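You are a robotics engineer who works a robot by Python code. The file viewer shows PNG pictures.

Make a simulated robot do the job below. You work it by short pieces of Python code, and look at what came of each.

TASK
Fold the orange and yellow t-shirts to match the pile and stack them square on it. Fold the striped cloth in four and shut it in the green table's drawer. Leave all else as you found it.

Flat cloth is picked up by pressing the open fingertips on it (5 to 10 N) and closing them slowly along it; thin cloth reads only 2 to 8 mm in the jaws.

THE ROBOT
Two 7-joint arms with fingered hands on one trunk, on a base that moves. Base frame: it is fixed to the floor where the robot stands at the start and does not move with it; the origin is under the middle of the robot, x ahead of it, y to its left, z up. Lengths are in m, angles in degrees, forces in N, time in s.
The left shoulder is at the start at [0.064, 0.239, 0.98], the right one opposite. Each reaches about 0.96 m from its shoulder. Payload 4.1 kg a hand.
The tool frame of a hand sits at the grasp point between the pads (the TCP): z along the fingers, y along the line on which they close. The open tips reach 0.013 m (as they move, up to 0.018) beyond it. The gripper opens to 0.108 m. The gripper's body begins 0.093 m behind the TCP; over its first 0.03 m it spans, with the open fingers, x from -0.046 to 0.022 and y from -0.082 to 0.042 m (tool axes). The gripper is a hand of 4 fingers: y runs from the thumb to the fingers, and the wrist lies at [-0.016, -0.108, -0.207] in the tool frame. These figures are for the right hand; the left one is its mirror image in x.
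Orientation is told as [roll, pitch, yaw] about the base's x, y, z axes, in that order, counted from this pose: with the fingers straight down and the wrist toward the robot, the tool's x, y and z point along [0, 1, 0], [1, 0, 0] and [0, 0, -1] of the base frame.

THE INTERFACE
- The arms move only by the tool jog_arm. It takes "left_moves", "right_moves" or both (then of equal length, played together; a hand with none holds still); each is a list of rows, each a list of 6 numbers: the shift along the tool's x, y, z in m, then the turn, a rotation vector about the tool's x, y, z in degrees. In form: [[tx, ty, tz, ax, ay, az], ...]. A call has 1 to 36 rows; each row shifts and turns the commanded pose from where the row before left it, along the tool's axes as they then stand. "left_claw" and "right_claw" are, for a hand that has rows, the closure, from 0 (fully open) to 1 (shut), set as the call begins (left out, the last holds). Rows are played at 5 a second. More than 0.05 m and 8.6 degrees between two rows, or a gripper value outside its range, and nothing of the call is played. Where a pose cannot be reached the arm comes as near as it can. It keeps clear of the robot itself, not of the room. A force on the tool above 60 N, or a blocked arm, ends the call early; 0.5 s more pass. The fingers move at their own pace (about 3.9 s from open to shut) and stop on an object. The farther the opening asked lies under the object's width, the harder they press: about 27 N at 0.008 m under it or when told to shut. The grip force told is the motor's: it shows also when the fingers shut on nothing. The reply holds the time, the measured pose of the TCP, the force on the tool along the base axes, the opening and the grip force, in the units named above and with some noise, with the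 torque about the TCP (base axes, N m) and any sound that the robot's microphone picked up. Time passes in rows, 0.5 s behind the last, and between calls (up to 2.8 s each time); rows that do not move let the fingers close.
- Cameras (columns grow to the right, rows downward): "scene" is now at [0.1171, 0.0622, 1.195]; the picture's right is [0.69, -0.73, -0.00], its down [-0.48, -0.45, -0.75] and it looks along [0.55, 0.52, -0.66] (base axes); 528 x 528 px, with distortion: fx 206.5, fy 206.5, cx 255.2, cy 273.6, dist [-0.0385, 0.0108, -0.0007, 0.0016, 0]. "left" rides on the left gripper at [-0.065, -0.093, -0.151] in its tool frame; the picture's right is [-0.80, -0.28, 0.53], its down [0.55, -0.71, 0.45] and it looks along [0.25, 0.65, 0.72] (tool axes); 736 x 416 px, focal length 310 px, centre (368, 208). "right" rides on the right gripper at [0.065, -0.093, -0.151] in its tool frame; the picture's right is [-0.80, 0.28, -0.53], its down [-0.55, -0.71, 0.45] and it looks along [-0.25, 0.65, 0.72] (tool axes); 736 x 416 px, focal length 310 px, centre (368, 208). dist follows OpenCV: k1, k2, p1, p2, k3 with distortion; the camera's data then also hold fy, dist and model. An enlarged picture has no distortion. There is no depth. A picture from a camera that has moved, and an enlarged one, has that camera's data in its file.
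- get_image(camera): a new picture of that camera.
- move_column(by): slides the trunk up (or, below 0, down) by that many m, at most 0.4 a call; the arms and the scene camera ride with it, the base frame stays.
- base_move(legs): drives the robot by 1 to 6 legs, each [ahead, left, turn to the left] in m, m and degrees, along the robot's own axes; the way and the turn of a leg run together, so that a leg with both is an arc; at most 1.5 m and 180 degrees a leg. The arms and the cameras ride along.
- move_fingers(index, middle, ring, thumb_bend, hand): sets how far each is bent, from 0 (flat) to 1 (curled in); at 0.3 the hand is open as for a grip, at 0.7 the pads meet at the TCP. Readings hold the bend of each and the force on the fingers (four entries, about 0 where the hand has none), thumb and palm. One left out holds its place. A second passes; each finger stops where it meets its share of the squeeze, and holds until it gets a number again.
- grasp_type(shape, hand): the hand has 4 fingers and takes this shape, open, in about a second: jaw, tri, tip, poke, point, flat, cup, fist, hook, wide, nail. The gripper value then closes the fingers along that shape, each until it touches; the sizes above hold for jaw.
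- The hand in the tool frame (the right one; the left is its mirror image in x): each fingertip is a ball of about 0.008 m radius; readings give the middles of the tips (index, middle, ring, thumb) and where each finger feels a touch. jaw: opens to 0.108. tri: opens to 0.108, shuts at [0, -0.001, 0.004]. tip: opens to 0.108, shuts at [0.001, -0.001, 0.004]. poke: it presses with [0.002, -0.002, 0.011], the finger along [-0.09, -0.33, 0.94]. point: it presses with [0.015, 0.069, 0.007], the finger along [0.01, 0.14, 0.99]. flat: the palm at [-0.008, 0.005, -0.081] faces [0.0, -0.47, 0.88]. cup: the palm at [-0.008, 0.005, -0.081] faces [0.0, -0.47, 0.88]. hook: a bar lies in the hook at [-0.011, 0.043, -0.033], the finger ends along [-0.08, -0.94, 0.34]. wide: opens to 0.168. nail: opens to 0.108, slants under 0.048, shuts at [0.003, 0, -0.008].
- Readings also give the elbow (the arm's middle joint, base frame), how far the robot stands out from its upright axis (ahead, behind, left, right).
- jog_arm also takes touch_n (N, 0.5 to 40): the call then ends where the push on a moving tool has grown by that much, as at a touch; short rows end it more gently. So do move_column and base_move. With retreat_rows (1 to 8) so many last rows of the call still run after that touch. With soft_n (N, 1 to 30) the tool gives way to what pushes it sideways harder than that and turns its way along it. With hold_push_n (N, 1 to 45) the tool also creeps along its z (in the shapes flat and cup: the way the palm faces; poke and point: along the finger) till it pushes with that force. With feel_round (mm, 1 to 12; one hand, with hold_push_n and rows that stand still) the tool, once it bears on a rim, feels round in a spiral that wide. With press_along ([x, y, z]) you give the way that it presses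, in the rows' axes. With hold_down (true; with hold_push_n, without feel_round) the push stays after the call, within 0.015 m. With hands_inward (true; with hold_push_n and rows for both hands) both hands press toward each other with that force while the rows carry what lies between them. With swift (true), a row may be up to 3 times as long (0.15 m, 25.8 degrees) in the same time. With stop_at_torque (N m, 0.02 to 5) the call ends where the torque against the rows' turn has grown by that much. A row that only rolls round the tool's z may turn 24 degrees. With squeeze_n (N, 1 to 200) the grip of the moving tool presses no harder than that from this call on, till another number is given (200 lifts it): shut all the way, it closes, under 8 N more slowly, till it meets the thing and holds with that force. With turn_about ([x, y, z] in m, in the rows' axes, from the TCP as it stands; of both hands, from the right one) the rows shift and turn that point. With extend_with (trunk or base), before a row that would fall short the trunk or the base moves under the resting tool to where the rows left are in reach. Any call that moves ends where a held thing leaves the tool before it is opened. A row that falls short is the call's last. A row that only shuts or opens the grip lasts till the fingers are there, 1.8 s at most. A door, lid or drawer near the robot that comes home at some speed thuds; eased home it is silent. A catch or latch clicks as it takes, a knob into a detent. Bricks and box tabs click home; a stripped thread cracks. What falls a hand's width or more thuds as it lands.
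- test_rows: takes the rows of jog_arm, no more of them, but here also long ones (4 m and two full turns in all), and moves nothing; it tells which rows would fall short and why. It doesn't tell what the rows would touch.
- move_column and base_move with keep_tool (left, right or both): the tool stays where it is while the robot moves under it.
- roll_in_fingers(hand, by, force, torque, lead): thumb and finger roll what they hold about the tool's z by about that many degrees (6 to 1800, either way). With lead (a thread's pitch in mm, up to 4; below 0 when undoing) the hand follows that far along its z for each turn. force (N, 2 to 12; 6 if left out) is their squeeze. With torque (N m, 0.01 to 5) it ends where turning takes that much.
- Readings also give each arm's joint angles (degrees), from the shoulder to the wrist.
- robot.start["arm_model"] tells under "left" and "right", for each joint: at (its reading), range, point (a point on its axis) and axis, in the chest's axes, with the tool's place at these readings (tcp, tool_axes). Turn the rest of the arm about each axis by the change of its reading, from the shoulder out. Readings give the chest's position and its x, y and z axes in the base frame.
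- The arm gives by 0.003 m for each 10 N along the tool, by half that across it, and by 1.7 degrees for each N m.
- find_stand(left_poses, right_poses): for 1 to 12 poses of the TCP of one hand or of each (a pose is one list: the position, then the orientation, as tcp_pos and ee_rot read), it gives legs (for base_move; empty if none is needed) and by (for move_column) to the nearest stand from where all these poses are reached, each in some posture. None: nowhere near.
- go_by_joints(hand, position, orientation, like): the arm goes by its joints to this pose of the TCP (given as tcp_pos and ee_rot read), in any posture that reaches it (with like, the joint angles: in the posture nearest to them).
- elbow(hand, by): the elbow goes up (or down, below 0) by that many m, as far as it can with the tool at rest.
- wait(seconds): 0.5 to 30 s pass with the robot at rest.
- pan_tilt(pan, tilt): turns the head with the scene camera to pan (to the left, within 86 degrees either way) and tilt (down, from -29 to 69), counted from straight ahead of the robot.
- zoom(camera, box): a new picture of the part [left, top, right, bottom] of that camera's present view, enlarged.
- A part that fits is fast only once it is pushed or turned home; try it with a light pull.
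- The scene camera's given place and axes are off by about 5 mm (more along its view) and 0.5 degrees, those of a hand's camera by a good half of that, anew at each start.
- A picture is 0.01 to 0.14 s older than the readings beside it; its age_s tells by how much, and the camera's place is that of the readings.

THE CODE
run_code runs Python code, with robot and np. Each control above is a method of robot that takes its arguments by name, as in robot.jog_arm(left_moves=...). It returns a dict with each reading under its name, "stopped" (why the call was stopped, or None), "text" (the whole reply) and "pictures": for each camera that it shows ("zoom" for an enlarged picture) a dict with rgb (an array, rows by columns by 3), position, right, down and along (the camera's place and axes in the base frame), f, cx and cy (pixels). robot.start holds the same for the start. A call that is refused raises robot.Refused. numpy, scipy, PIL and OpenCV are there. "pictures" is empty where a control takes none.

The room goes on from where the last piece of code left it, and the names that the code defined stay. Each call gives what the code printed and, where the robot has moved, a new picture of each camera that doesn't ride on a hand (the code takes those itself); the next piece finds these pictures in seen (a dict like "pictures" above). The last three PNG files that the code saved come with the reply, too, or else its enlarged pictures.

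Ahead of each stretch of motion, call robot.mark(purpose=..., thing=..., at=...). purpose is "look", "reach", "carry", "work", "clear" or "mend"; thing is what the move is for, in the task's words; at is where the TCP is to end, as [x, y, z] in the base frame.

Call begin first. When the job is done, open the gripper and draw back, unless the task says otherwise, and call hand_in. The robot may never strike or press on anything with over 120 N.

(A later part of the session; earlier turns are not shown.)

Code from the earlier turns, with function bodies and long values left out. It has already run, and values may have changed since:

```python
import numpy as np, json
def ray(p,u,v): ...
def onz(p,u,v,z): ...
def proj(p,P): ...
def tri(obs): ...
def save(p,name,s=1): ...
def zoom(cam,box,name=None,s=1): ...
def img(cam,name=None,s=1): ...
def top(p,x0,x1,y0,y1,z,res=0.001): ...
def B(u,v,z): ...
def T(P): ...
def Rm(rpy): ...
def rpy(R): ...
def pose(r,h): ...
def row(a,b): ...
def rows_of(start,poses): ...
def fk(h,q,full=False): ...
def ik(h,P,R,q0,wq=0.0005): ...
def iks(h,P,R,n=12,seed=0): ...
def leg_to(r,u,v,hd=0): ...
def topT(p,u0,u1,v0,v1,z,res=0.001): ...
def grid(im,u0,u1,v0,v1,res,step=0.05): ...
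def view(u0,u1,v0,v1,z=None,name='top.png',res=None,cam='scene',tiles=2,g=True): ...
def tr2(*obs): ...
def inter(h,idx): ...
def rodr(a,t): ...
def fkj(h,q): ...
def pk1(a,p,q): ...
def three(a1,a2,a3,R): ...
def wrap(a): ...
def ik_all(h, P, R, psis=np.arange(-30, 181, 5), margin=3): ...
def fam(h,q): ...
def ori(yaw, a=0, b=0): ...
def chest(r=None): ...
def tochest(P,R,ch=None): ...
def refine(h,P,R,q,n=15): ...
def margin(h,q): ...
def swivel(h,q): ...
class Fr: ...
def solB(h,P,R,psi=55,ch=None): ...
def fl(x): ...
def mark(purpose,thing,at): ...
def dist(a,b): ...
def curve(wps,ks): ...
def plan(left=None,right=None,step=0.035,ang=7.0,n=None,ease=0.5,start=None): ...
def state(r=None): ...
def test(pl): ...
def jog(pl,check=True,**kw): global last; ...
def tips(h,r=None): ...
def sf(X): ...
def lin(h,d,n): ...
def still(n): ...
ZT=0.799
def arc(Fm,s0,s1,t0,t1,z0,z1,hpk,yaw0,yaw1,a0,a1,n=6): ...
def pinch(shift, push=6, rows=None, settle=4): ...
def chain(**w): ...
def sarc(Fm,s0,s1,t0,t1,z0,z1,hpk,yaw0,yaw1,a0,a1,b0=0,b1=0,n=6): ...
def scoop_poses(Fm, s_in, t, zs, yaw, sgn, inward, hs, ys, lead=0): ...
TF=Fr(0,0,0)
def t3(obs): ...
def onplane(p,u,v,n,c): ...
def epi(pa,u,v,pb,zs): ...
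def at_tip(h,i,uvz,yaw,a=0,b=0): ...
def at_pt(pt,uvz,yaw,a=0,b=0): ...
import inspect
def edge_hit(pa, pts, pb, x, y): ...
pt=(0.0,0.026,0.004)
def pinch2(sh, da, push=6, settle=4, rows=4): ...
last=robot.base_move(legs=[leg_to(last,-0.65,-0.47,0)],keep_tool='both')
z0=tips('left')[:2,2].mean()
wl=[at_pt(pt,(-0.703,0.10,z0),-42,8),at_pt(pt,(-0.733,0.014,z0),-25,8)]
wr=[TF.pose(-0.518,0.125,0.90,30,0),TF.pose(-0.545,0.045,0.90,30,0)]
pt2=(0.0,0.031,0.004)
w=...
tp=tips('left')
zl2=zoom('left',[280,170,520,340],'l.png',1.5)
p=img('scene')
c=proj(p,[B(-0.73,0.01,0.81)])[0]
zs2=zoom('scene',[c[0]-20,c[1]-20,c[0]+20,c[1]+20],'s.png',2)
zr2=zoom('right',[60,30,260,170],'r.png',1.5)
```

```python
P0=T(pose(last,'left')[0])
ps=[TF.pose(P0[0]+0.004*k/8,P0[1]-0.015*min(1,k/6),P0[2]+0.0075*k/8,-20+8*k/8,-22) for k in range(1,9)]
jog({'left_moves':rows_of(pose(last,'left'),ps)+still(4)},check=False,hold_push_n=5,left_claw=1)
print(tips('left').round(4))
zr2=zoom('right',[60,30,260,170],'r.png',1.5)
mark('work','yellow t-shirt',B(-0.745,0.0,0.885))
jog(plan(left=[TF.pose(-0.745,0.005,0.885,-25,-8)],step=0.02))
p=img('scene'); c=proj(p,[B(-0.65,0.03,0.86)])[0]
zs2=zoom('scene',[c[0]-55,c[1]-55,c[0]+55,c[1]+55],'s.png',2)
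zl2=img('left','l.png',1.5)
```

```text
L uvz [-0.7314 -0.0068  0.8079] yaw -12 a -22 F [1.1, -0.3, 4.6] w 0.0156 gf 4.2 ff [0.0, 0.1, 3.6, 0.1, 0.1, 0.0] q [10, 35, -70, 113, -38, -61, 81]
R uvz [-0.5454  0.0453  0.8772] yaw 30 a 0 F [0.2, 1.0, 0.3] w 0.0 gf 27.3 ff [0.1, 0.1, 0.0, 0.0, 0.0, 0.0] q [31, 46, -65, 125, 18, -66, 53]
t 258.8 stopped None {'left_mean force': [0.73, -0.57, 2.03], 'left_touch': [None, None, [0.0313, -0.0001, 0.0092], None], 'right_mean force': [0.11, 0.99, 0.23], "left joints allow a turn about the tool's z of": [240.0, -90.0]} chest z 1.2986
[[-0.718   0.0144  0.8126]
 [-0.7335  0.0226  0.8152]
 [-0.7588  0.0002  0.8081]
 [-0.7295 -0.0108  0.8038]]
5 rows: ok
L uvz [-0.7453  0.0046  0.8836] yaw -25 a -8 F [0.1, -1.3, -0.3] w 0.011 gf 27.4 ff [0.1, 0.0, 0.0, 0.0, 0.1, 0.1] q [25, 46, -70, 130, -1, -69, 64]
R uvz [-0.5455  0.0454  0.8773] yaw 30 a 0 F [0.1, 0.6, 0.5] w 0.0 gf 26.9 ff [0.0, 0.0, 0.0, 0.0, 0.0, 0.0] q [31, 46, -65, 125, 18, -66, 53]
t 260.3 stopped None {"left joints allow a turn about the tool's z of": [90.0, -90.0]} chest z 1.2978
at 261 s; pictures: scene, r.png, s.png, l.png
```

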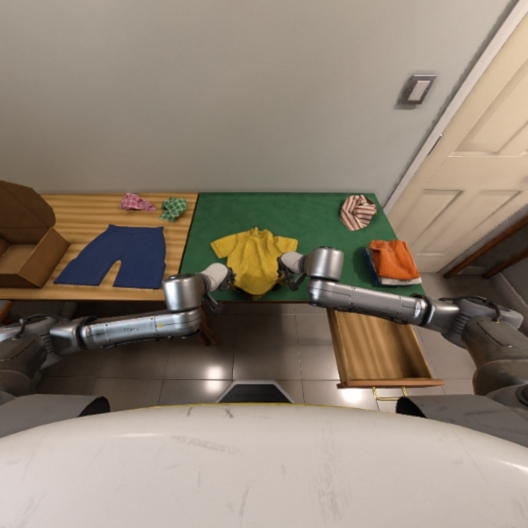

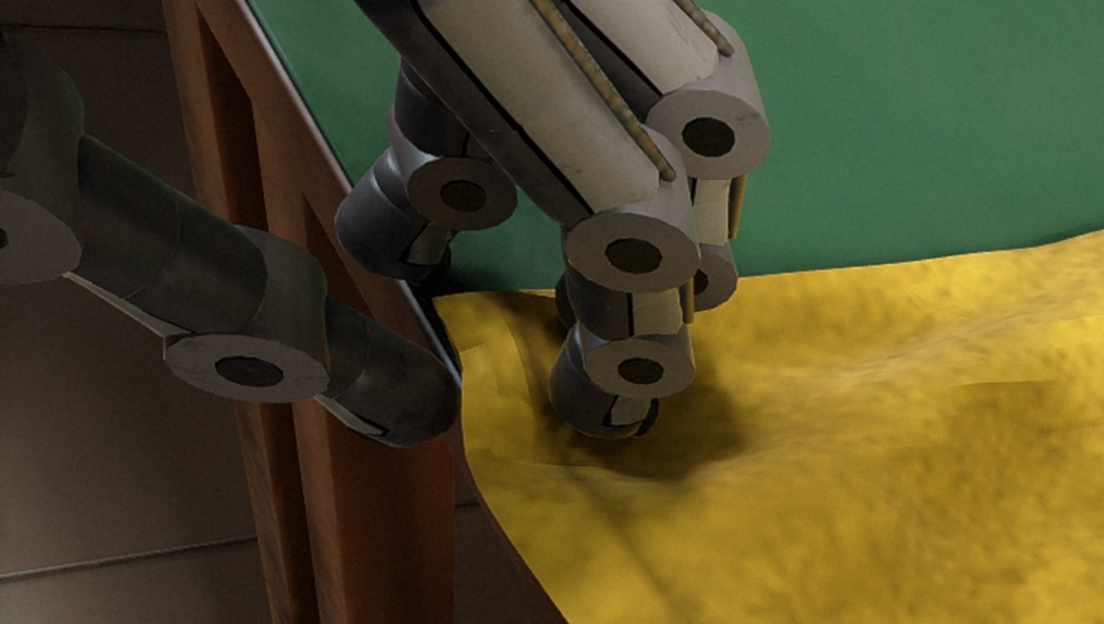

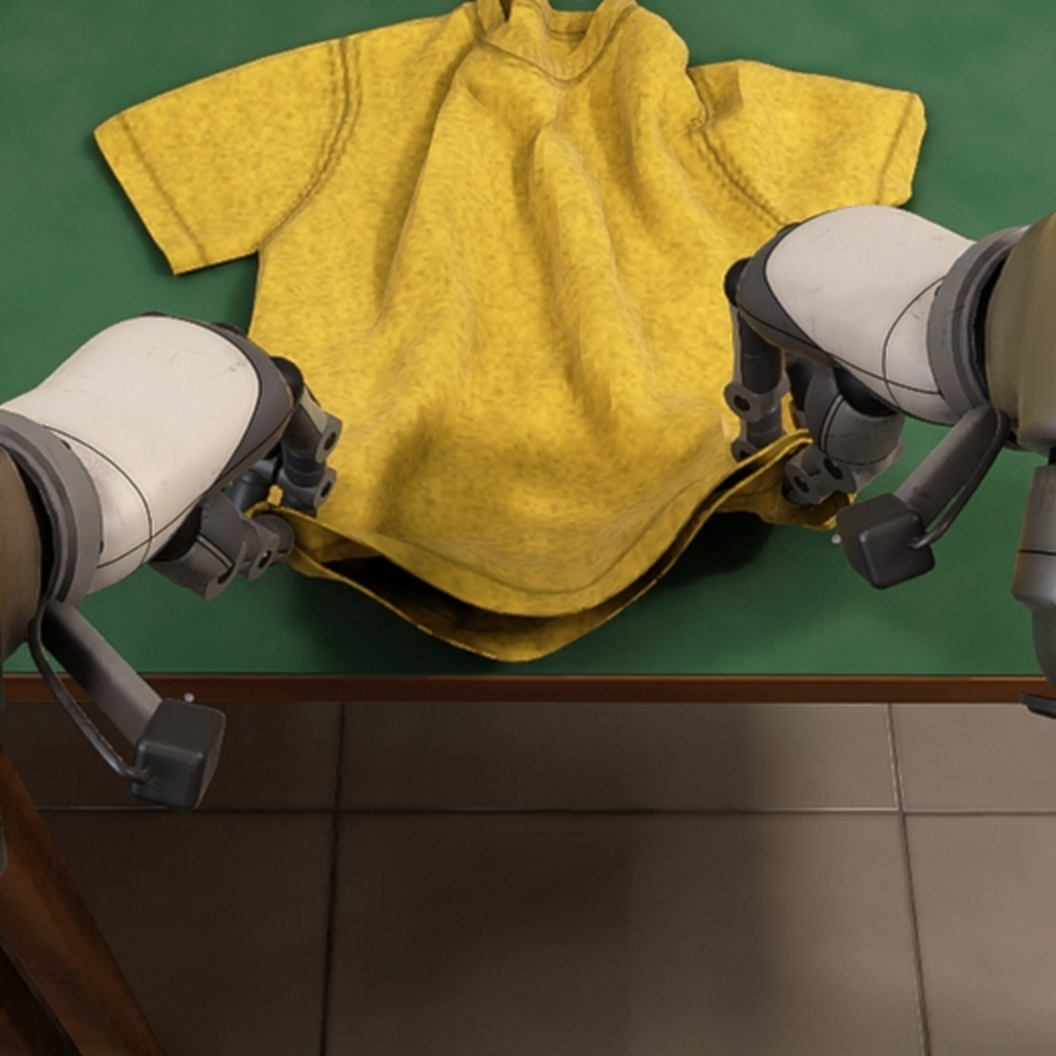

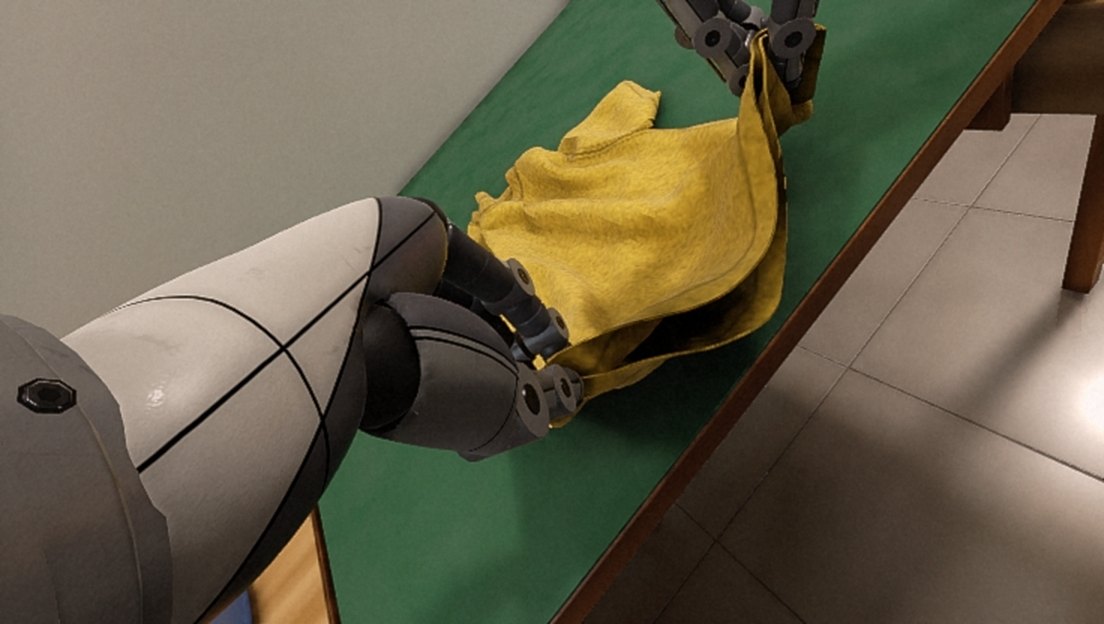

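```python
print(last['left_fingertips'],last['left_bend'],last['right_fingertips'])
c=proj(p,[pose(last,'left')[0]])[0]
zs2=zoom('scene',[c[0]-12,c[1]-12,c[0]+12,c[1]+12],'s.png',2)
zl2=zoom('left',[300,190,460,310],'l.png',1.5)
pr_=img('right');c=proj(pr_,[pose(last,'left')[0]])[0];print(c)
zr2=zoom('right',[c[0]-70,max(0,c[1]-40),c[0]+90,c[1]+70],'r.png',1.5)
```

```text
[[-0.0082, 0.0204, 0.0043], [0.0111, 0.0177, 0.0013], [0.0273, 0.0193, -0.0003], [-0.0036, 0.0088, -0.0017]] [0.61, 0.65, 0.62, 0.7] [[0.0112, 0.0076, 0.0054], [-0.0123, -0.0007, 0.0029], [-0.0274, -0.002, -0.0008], [0.0017, -0.0034, 0.0027]]
[128.447   -0.1867]
at 261 s; pictures: s.png, l.png, r.png
```

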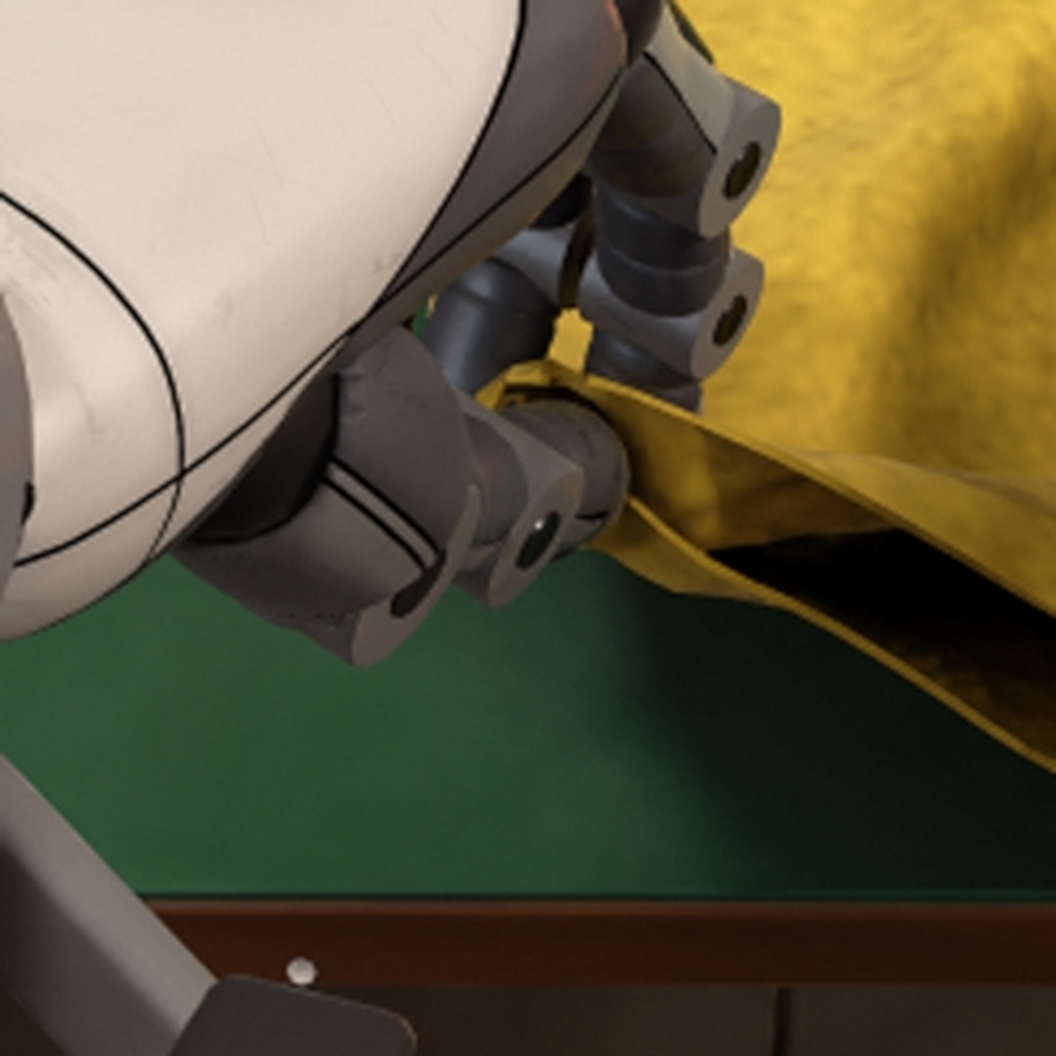

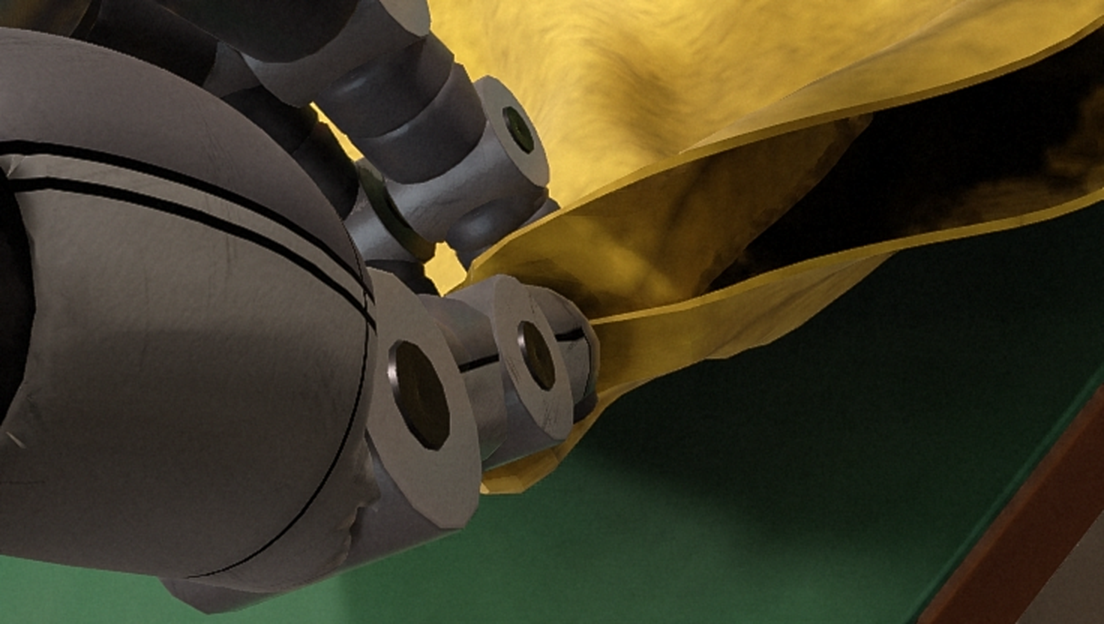

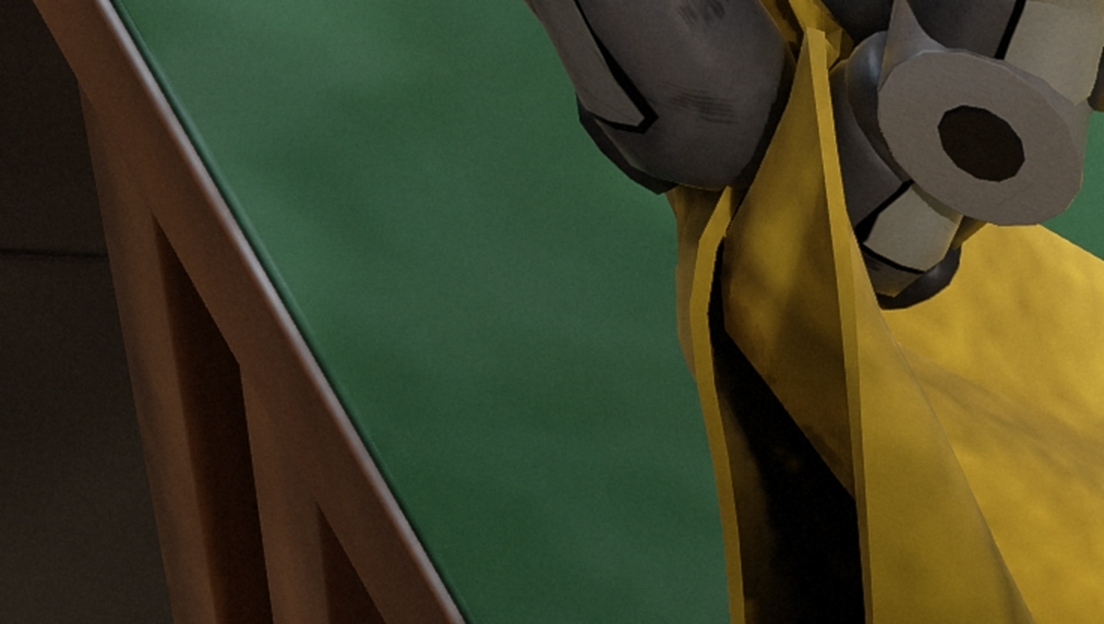

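```python
UC=-0.655
def two(v,z,hw,yaw,a=0,dl=-0.012):
    # the left pinch sits 0.015 toward its fingers
    R=ori(-yaw,a);L=(B(UC-hw,v,z)-R@np.array([0,0.015,0]),R)
    return L,TF.pose(UC+hw,v,z,yaw,a)
ws=[two(0.02,1.03,0.115,35,0),two(-0.02,1.16,0.12,42,3),two(-0.05,1.20,0.122,45,5)]
pl=plan(left=[w[0] for w in ws],right=[w[1] for w in ws],step=0.035)
test(pl)
```

```text
12 rows: left hand would fall short: row 8, 9, 10, 11, 12 (row 8: joint 3, 4 at its end (1 is at the shoulder); short by 0.013 m and 1.0 degrees; another posture of the arm reaches the last pose; with extend_with the robot looks for a place from which the rows are in reach)
right hand would fall short: row 9, 10, 11, 12 (row 9: joint 3, 4 at its end (1 is at the shoulder); short by 0.022 m and 1.0 degrees; another posture of the arm reaches the last pose; with extend_with the robot looks for a place from which the rows are in reach)
at 261 s; pictures: scene
```

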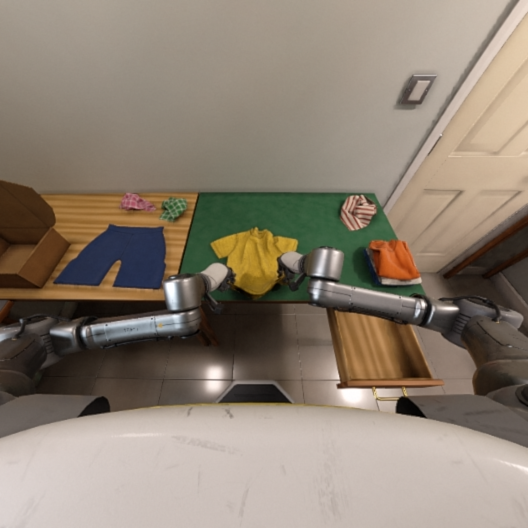

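```python
ws=[two(0.04,1.03,0.115,35,0),two(0.055,1.19,0.121,42,5)]
pl=plan(left=[w[0] for w in ws],right=[w[1] for w in ws],step=0.03)
mark('work','yellow t-shirt',ws[-1][1])
jog(pl)
p=img('scene'); c=proj(p,[B(UC,0.06,1.0)])[0]
zs2=zoom('scene',[c[0]-95,c[1]-95,c[0]+95,c[1]+95],'s.png',2)
zl2=img('left','l.png',1.5)
```

```text
13 rows: ok
L uvz [-0.7866  0.0446  1.1908] yaw -42 a 5 F [2.0, -1.1, -1.3] w 0.0096 gf 27.5 ff [0.1, 0.1, 0.1, 0.0, 0.0, 0.1] q [69, 67, -48, 139, 79, -76, 46]
R uvz [-0.5339  0.0551  1.1893] yaw 42 a 5 F [-1.3, 0.6, -1.0] w 0.0 gf 26.8 ff [0.0, 0.1, 0.1, 0.0, 0.0, 0.0] q [66, 60, -44, 136, 77, -83, 45]
t 263.7 stopped None {"left joints allow a turn about the tool's z of": [220.0, -120.0], "right joints allow a turn about the tool's z of": [170.0, -210.0]} chest z 1.298
at 265 s; pictures: scene, s.png, l.png
```

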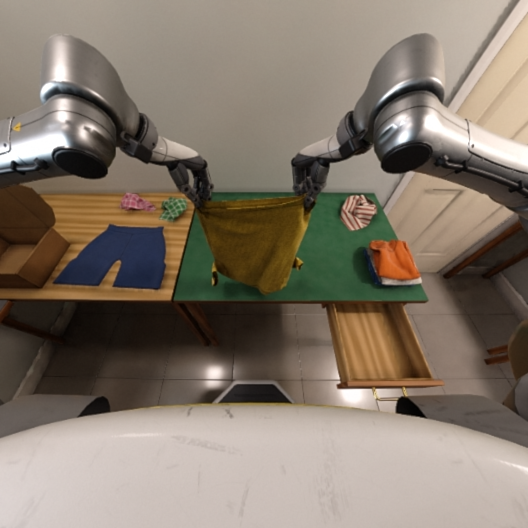

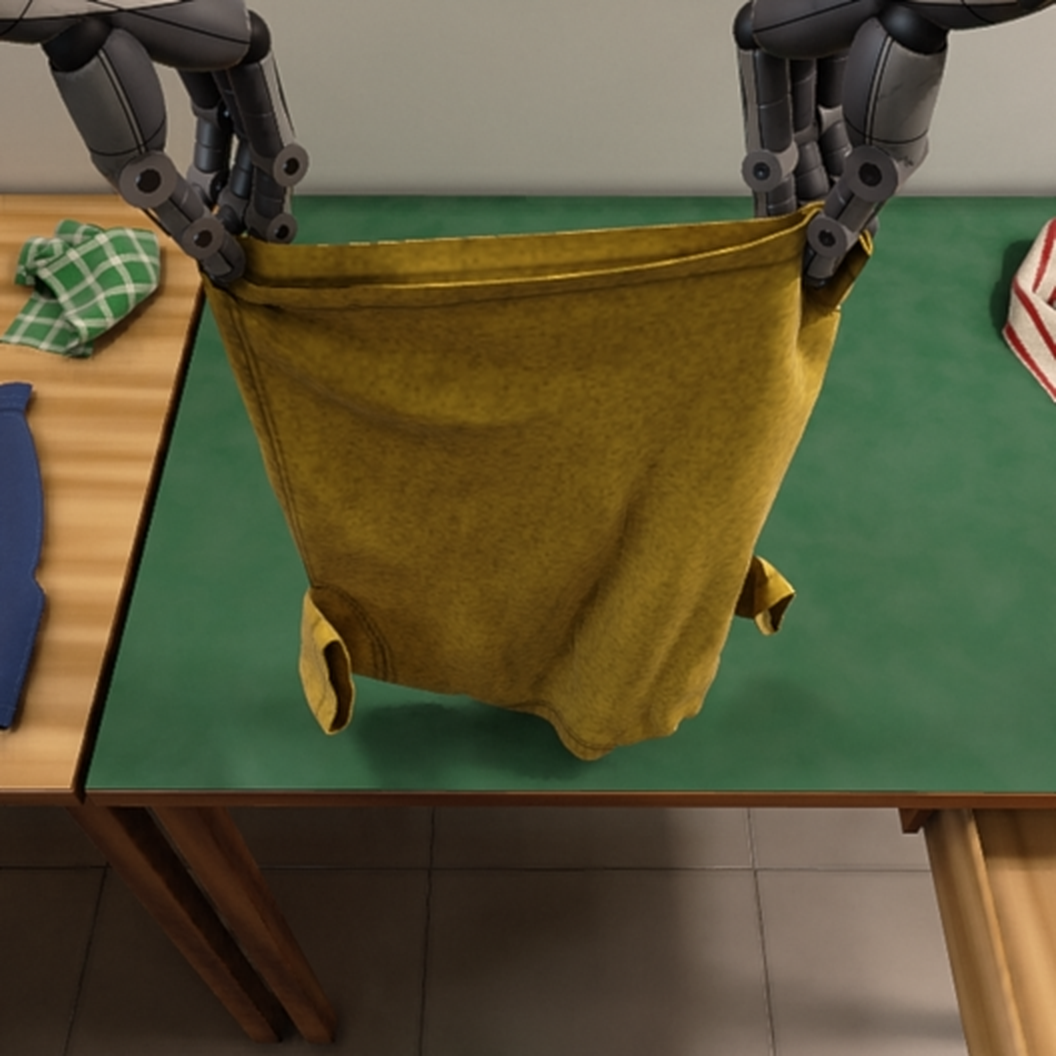

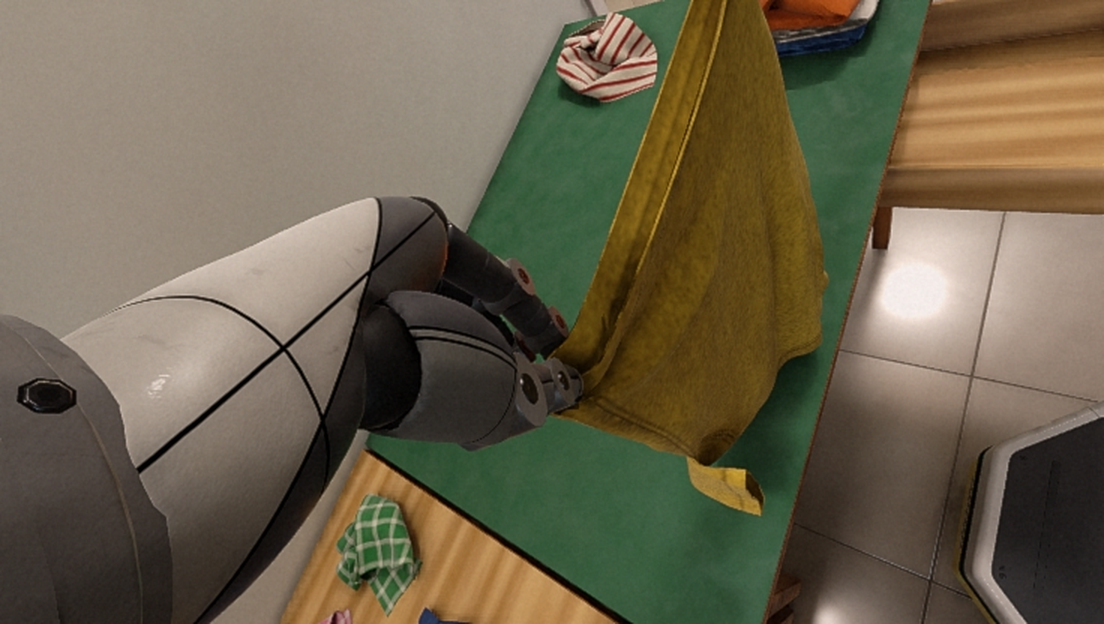

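```python
mark('work','yellow t-shirt',B(UC+0.121,0.45,0.83))
last=robot.base_move(legs=[leg_to(last,-0.655,-0.595,0)]);state()
ws=[two(-0.072,1.06,0.121,40,3),two(-0.06,0.93,0.121,36,0),two(0.02,0.875,0.121,33,-3),two(0.115,0.865,0.121,32,-5)]
pl=plan(left=[w[0] for w in ws],right=[w[1] for w in ws],step=0.028)
jog(pl)
p=img('scene'); c=proj(p,[B(UC,0.02,0.75)])[0]
zs2=zoom('scene',[c[0]-65,c[1]-65,c[0]+65,c[1]+65],'s.png',2)
```

```text
L uvz [-0.7858 -0.079   1.1905] yaw -42 a 5 F [1.2, -1.0, -0.8] w 0.0077 gf 26.7 ff [0.0, 0.0, 0.0, 0.1, 0.0, 0.1] q [69, 67, -48, 139, 79, -76, 46]
R uvz [-0.5331 -0.0691  1.1892] yaw 42 a 5 F [-0.9, 1.3, -1.3] w 0.0 gf 27.7 ff [0.0, 0.0, 0.0, 0.0, 0.0, 0.0] q [66, 60, -44, 136, 77, -83, 45]
t 266.9 stopped None {} chest z 1.298
19 rows: ok
L uvz [-0.7832  0.1019  0.8637] yaw -32 a -5 F [1.4, -0.2, -1.4] w 0.0077 gf 27.1 ff [0.0, 0.0, 0.0, 0.0, 0.0, 0.1] q [45, 43, -65, 94, 34, -43, 38]
R uvz [-0.5337  0.1144  0.8655] yaw 32 a -5 F [-1.7, -0.7, 0.7] w 0.0 gf 26.9 ff [0.0, 0.0, 0.1, 0.0, 0.1, 0.0] q [44, 38, -60, 91, 35, -46, 34]
t 271.6 stopped None {"left joints allow a turn about the tool's z of": [30.0, -170.0], "right joints allow a turn about the tool's z of": [150.0, -100.0]} chest z 1.2979
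at 272 s; pictures: scene, s.png
```

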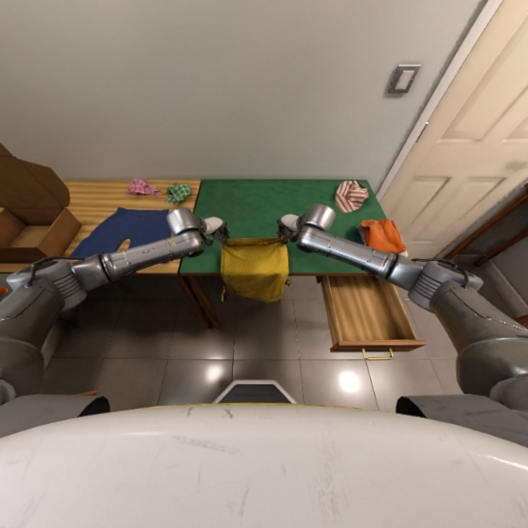

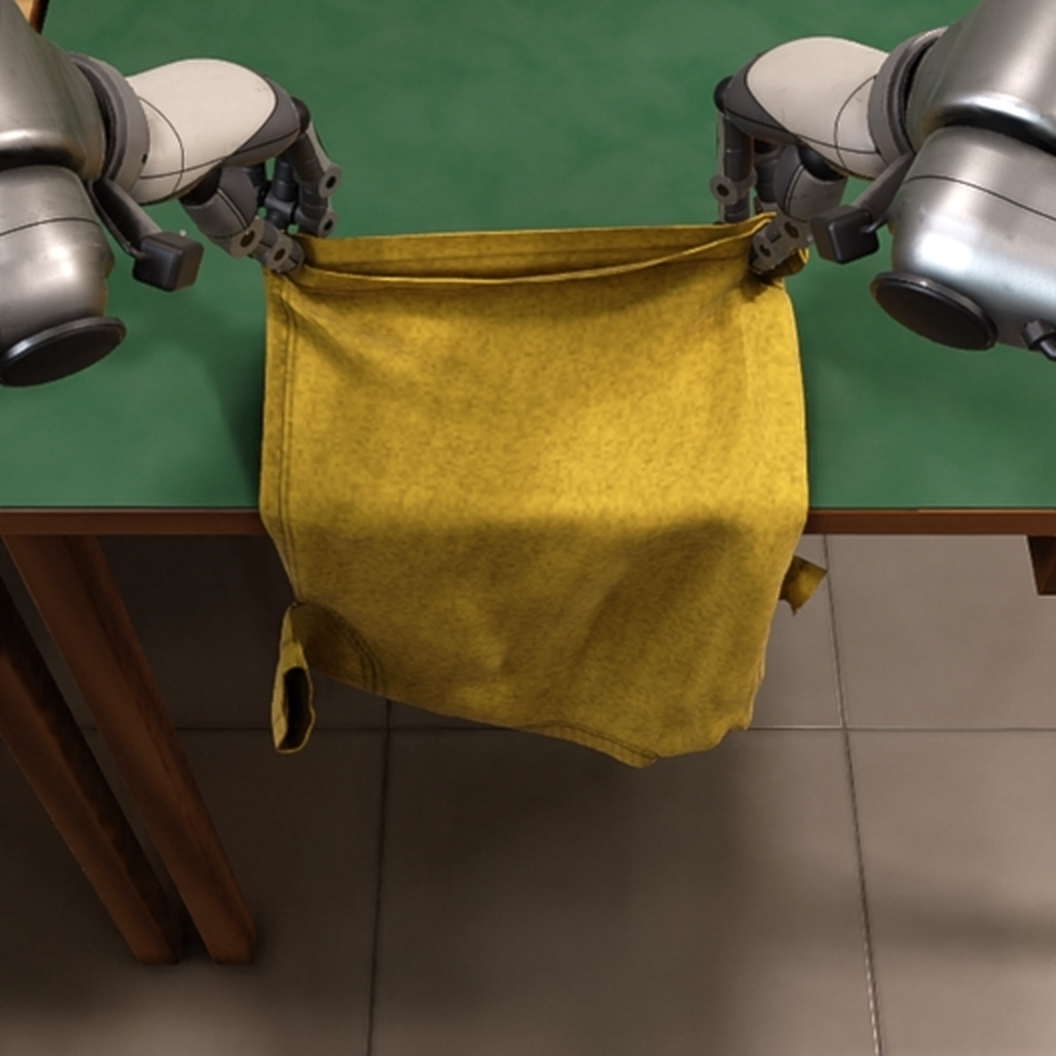

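```python
last=robot.base_move(legs=[leg_to(last,-0.655,-0.265,0)]);state()
p=img('scene'); c=proj(p,[B(UC,0.24,0.8)])[0]
zs2=zoom('scene',[c[0]-85,c[1]-85,c[0]+85,c[1]+85],'s.png',2)
```

```text
L uvz [-0.7805  0.4226  0.864 ] yaw -32 a -5 F [1.5, 0.6, -1.0] w 0.0077 gf 27.6 ff [0.0, 0.0, 0.0, 0.0, 0.1, 0.0] q [45, 43, -65, 94, 34, -43, 38]
R uvz [-0.5311  0.4343  0.8658] yaw 32 a -5 F [0.5, 1.1, -1.8] w 0.0 gf 26.9 ff [0.1, 0.0, 0.0, 0.1, 0.0, 0.1] q [44, 38, -60, 92, 35, -46, 34]
t 277.7 stopped None {} chest z 1.2979
at 278 s; pictures: scene, s.png
```

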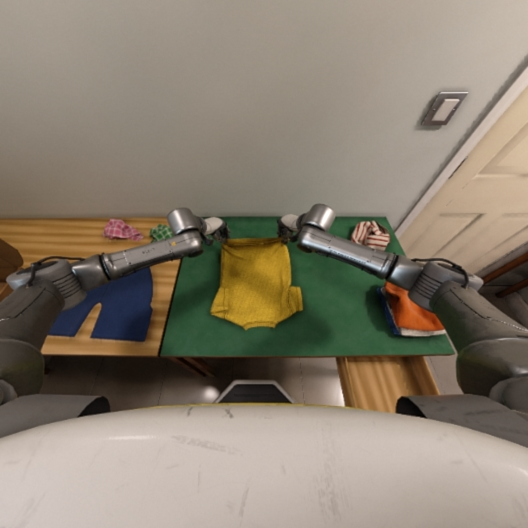

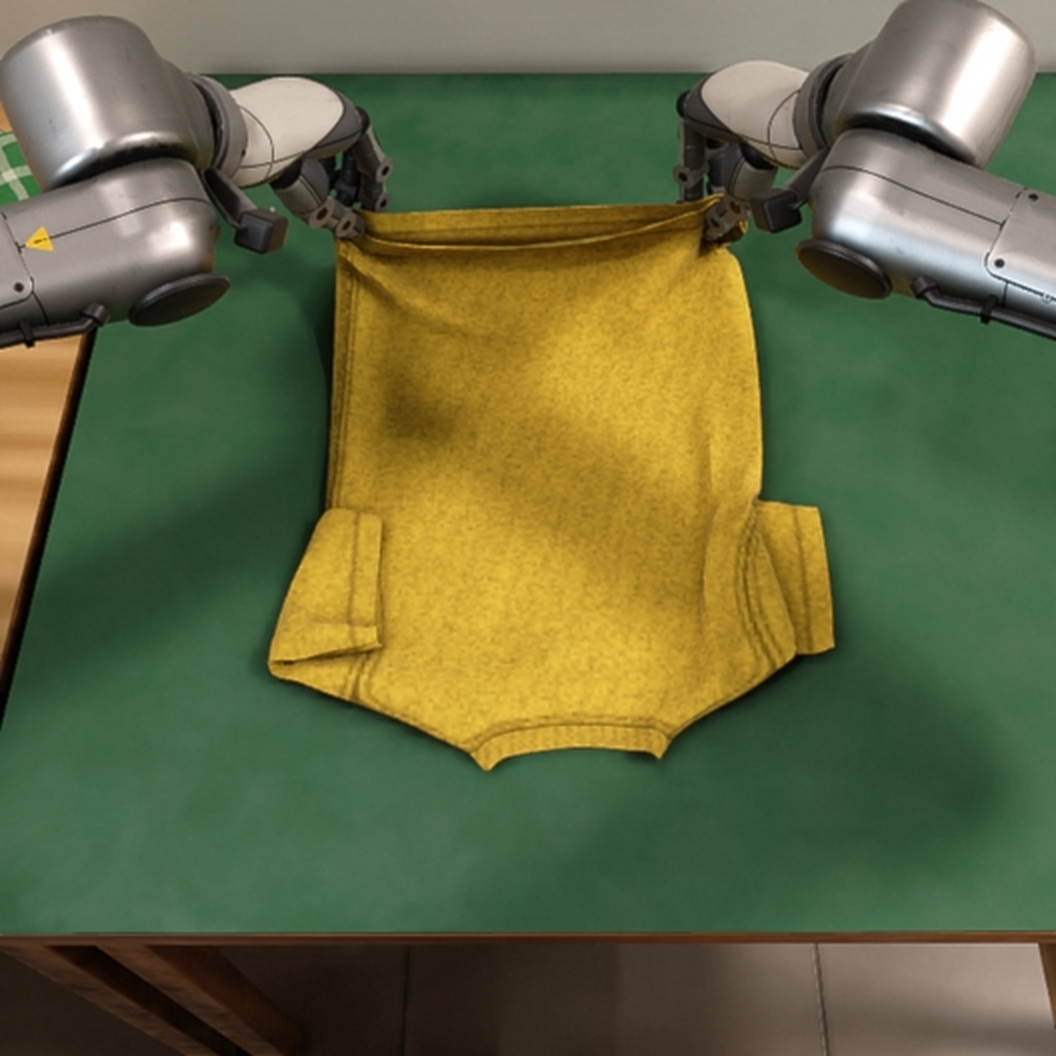

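```python
UC=-0.653
ws=[two(0.452,0.845,0.122,30,5),two(0.462,0.829,0.123,28,16)]
mark('carry','yellow t-shirt',ws[-1][1])
jog(plan(left=[w[0] for w in ws],right=[w[1] for w in ws],step=0.012))
ws=[two(0.478,0.836,0.128,28,16),two(0.485,0.875,0.145,32,8),two(0.45,0.93,0.19,45,0)]
pl=plan(left=[w[0] for w in ws],right=[w[1] for w in ws],step=0.02)
mark('clear','yellow t-shirt',ws[-1][1])
jog({k:still(4)+v for k,v in pl.items()},left_claw=0.66,right_claw=0.66)
view(-0.90,-0.40,0.03,0.53)
zl2=img('left','l.png',1.5);zr2=img('right','r.png',1.5)
```

```text
5 rows: ok
L uvz [-0.7824  0.45    0.8333] yaw -28 a 16 F [1.4, -0.7, -0.9] w 0.0082 gf 27.0 ff [0.0, 0.1, 0.0, 0.1, 0.0, 0.0] q [58, 33, -71, 74, 58, -57, 28]
R uvz [-0.5303  0.4622  0.8291] yaw 28 a 16 F [-2.7, -1.8, -0.3] w 0.0 gf 27.0 ff [0.0, 0.1, 0.1, 0.0, 0.0, 0.0] q [57, 28, -66, 67, 57, -59, 23]
t 279.4 stopped None {"left joints allow a turn about the tool's z of": [50.0, -90.0], "right joints allow a turn about the tool's z of": [80.0, -40.0]} chest z 1.298
13 rows: ok
L uvz [-0.854   0.4383  0.9295] yaw -45 a -0 F [0.4, 0.3, -1.2] w 0.0374 gf 0.1 ff [0.0, 0.0, 0.0, 0.0, 0.1, 0.0] q [54, 53, -64, 94, 68, -44, 8]
R uvz [-0.463   0.4495  0.9301] yaw 45 a -0 F [1.0, 0.7, -0.4] w 0.0377 gf 0.1 ff [0.0, 0.0, 0.1, 0.0, 0.1, 0.0] q [52, 48, -59, 91, 66, -49, 5]
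t 283.4 stopped None {"left joints allow a turn about the tool's z of": [80.0, -190.0], "right joints allow a turn about the tool's z of": [170.0, -70.0]} chest z 1.2986
at 283 s; pictures: scene, top.png, l.png, r.png
```

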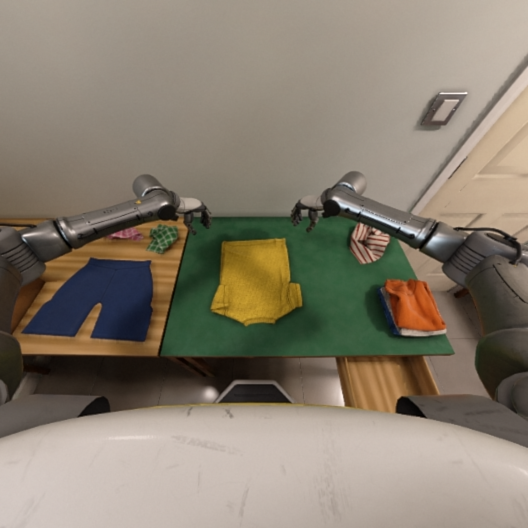

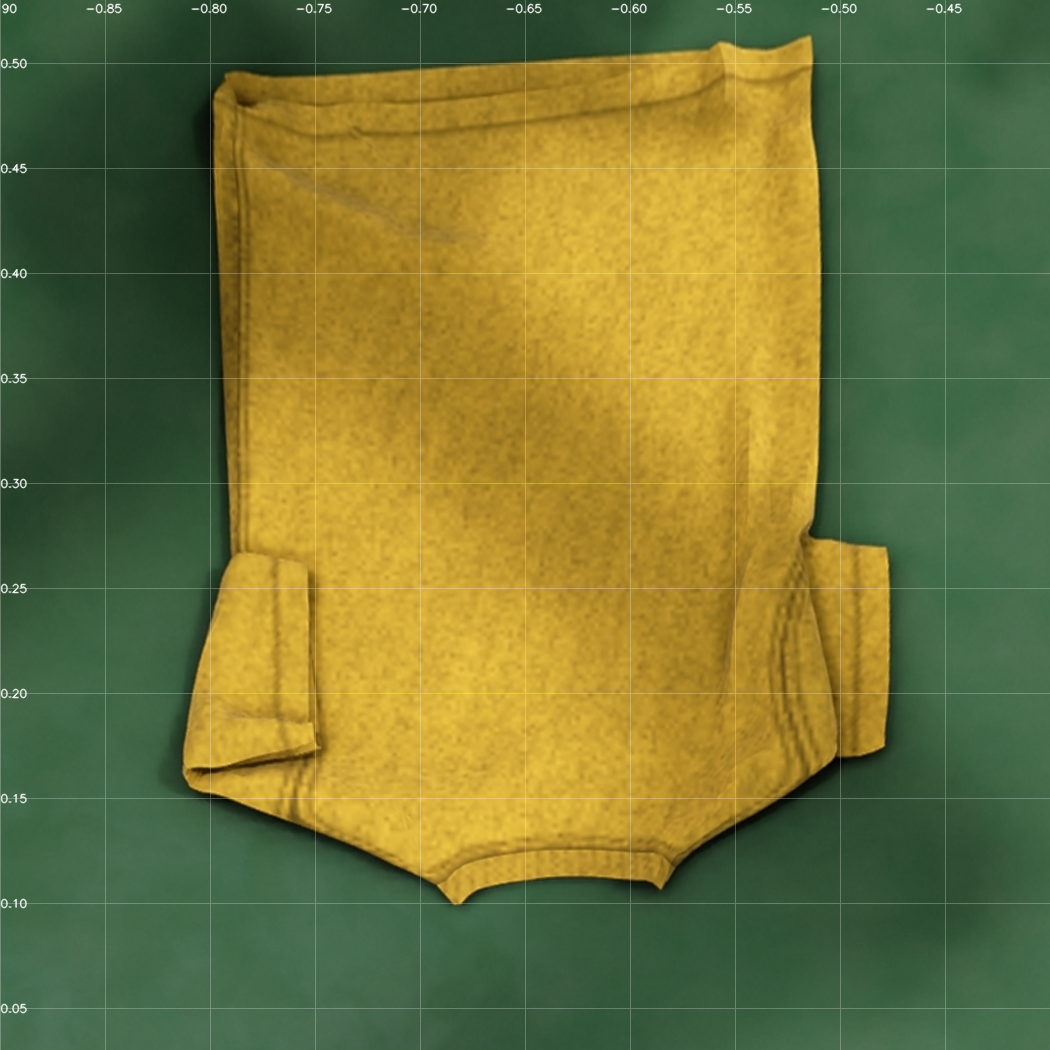

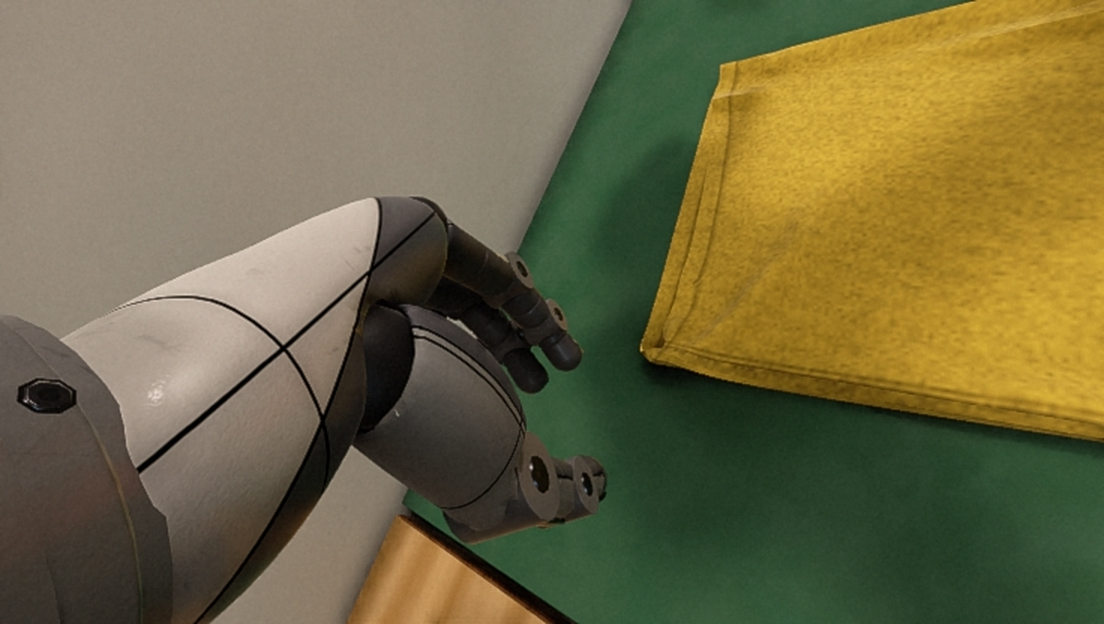

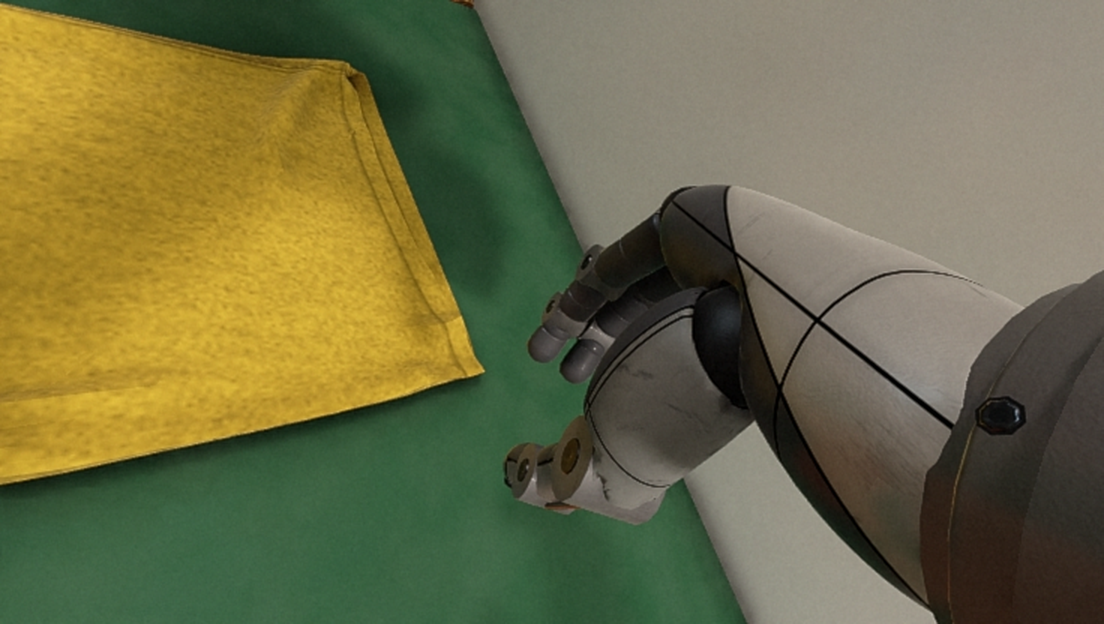

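```python
G=Fr(-0.635,0.105,2.5)
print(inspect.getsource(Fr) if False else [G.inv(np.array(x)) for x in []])
print(T(G.P(-0.146,0.365,0.8)),T(G.P(-0.171,0.085,0.8)))
wl=[G.pose(-0.165,0.35,0.90,-68,0),G.pose(-0.135,0.362,0.855,-86,-1),G.pose(-0.133,0.363,0.8185,-88,-1)]
wr=[G.pose(-0.03,0.19,0.935,68,2),G.pose(-0.152,0.09,0.872,84,5),G.pose(-0.159,0.087,0.8195,85,5)]
mark('reach','yellow t-shirt',wl[-1])
jog(plan(left=wl,right=wr,step=0.028))
print(tips('left').round(4),tips('right').round(4))
zl2=zoom('left',[280,170,520,340],'l.png',1.5)
zr2=zoom('right',[216,170,456,340],'r.png',1.5)
p=img('scene'); c=proj(p,[B(-0.78,0.3,0.81)])[0]
zs2=zoom('scene',[c[0]-55,c[1]-55,c[0]+55,c[1]+55],'s.png',2)
```

```text
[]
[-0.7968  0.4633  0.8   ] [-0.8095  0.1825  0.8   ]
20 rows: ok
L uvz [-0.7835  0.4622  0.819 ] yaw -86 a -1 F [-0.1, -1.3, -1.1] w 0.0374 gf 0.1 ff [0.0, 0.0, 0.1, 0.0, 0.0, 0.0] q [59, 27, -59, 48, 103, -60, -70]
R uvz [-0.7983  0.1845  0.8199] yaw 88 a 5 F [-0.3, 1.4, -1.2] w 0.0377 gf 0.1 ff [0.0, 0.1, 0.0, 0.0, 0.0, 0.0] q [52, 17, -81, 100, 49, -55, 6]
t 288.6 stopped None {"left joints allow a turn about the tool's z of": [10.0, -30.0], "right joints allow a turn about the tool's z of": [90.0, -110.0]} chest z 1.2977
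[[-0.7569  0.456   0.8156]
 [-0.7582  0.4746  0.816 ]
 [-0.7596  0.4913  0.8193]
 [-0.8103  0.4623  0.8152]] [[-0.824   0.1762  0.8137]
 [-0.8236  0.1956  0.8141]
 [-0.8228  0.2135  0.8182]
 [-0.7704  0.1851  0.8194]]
at 289 s; pictures: scene, l.png, r.png, s.png
```

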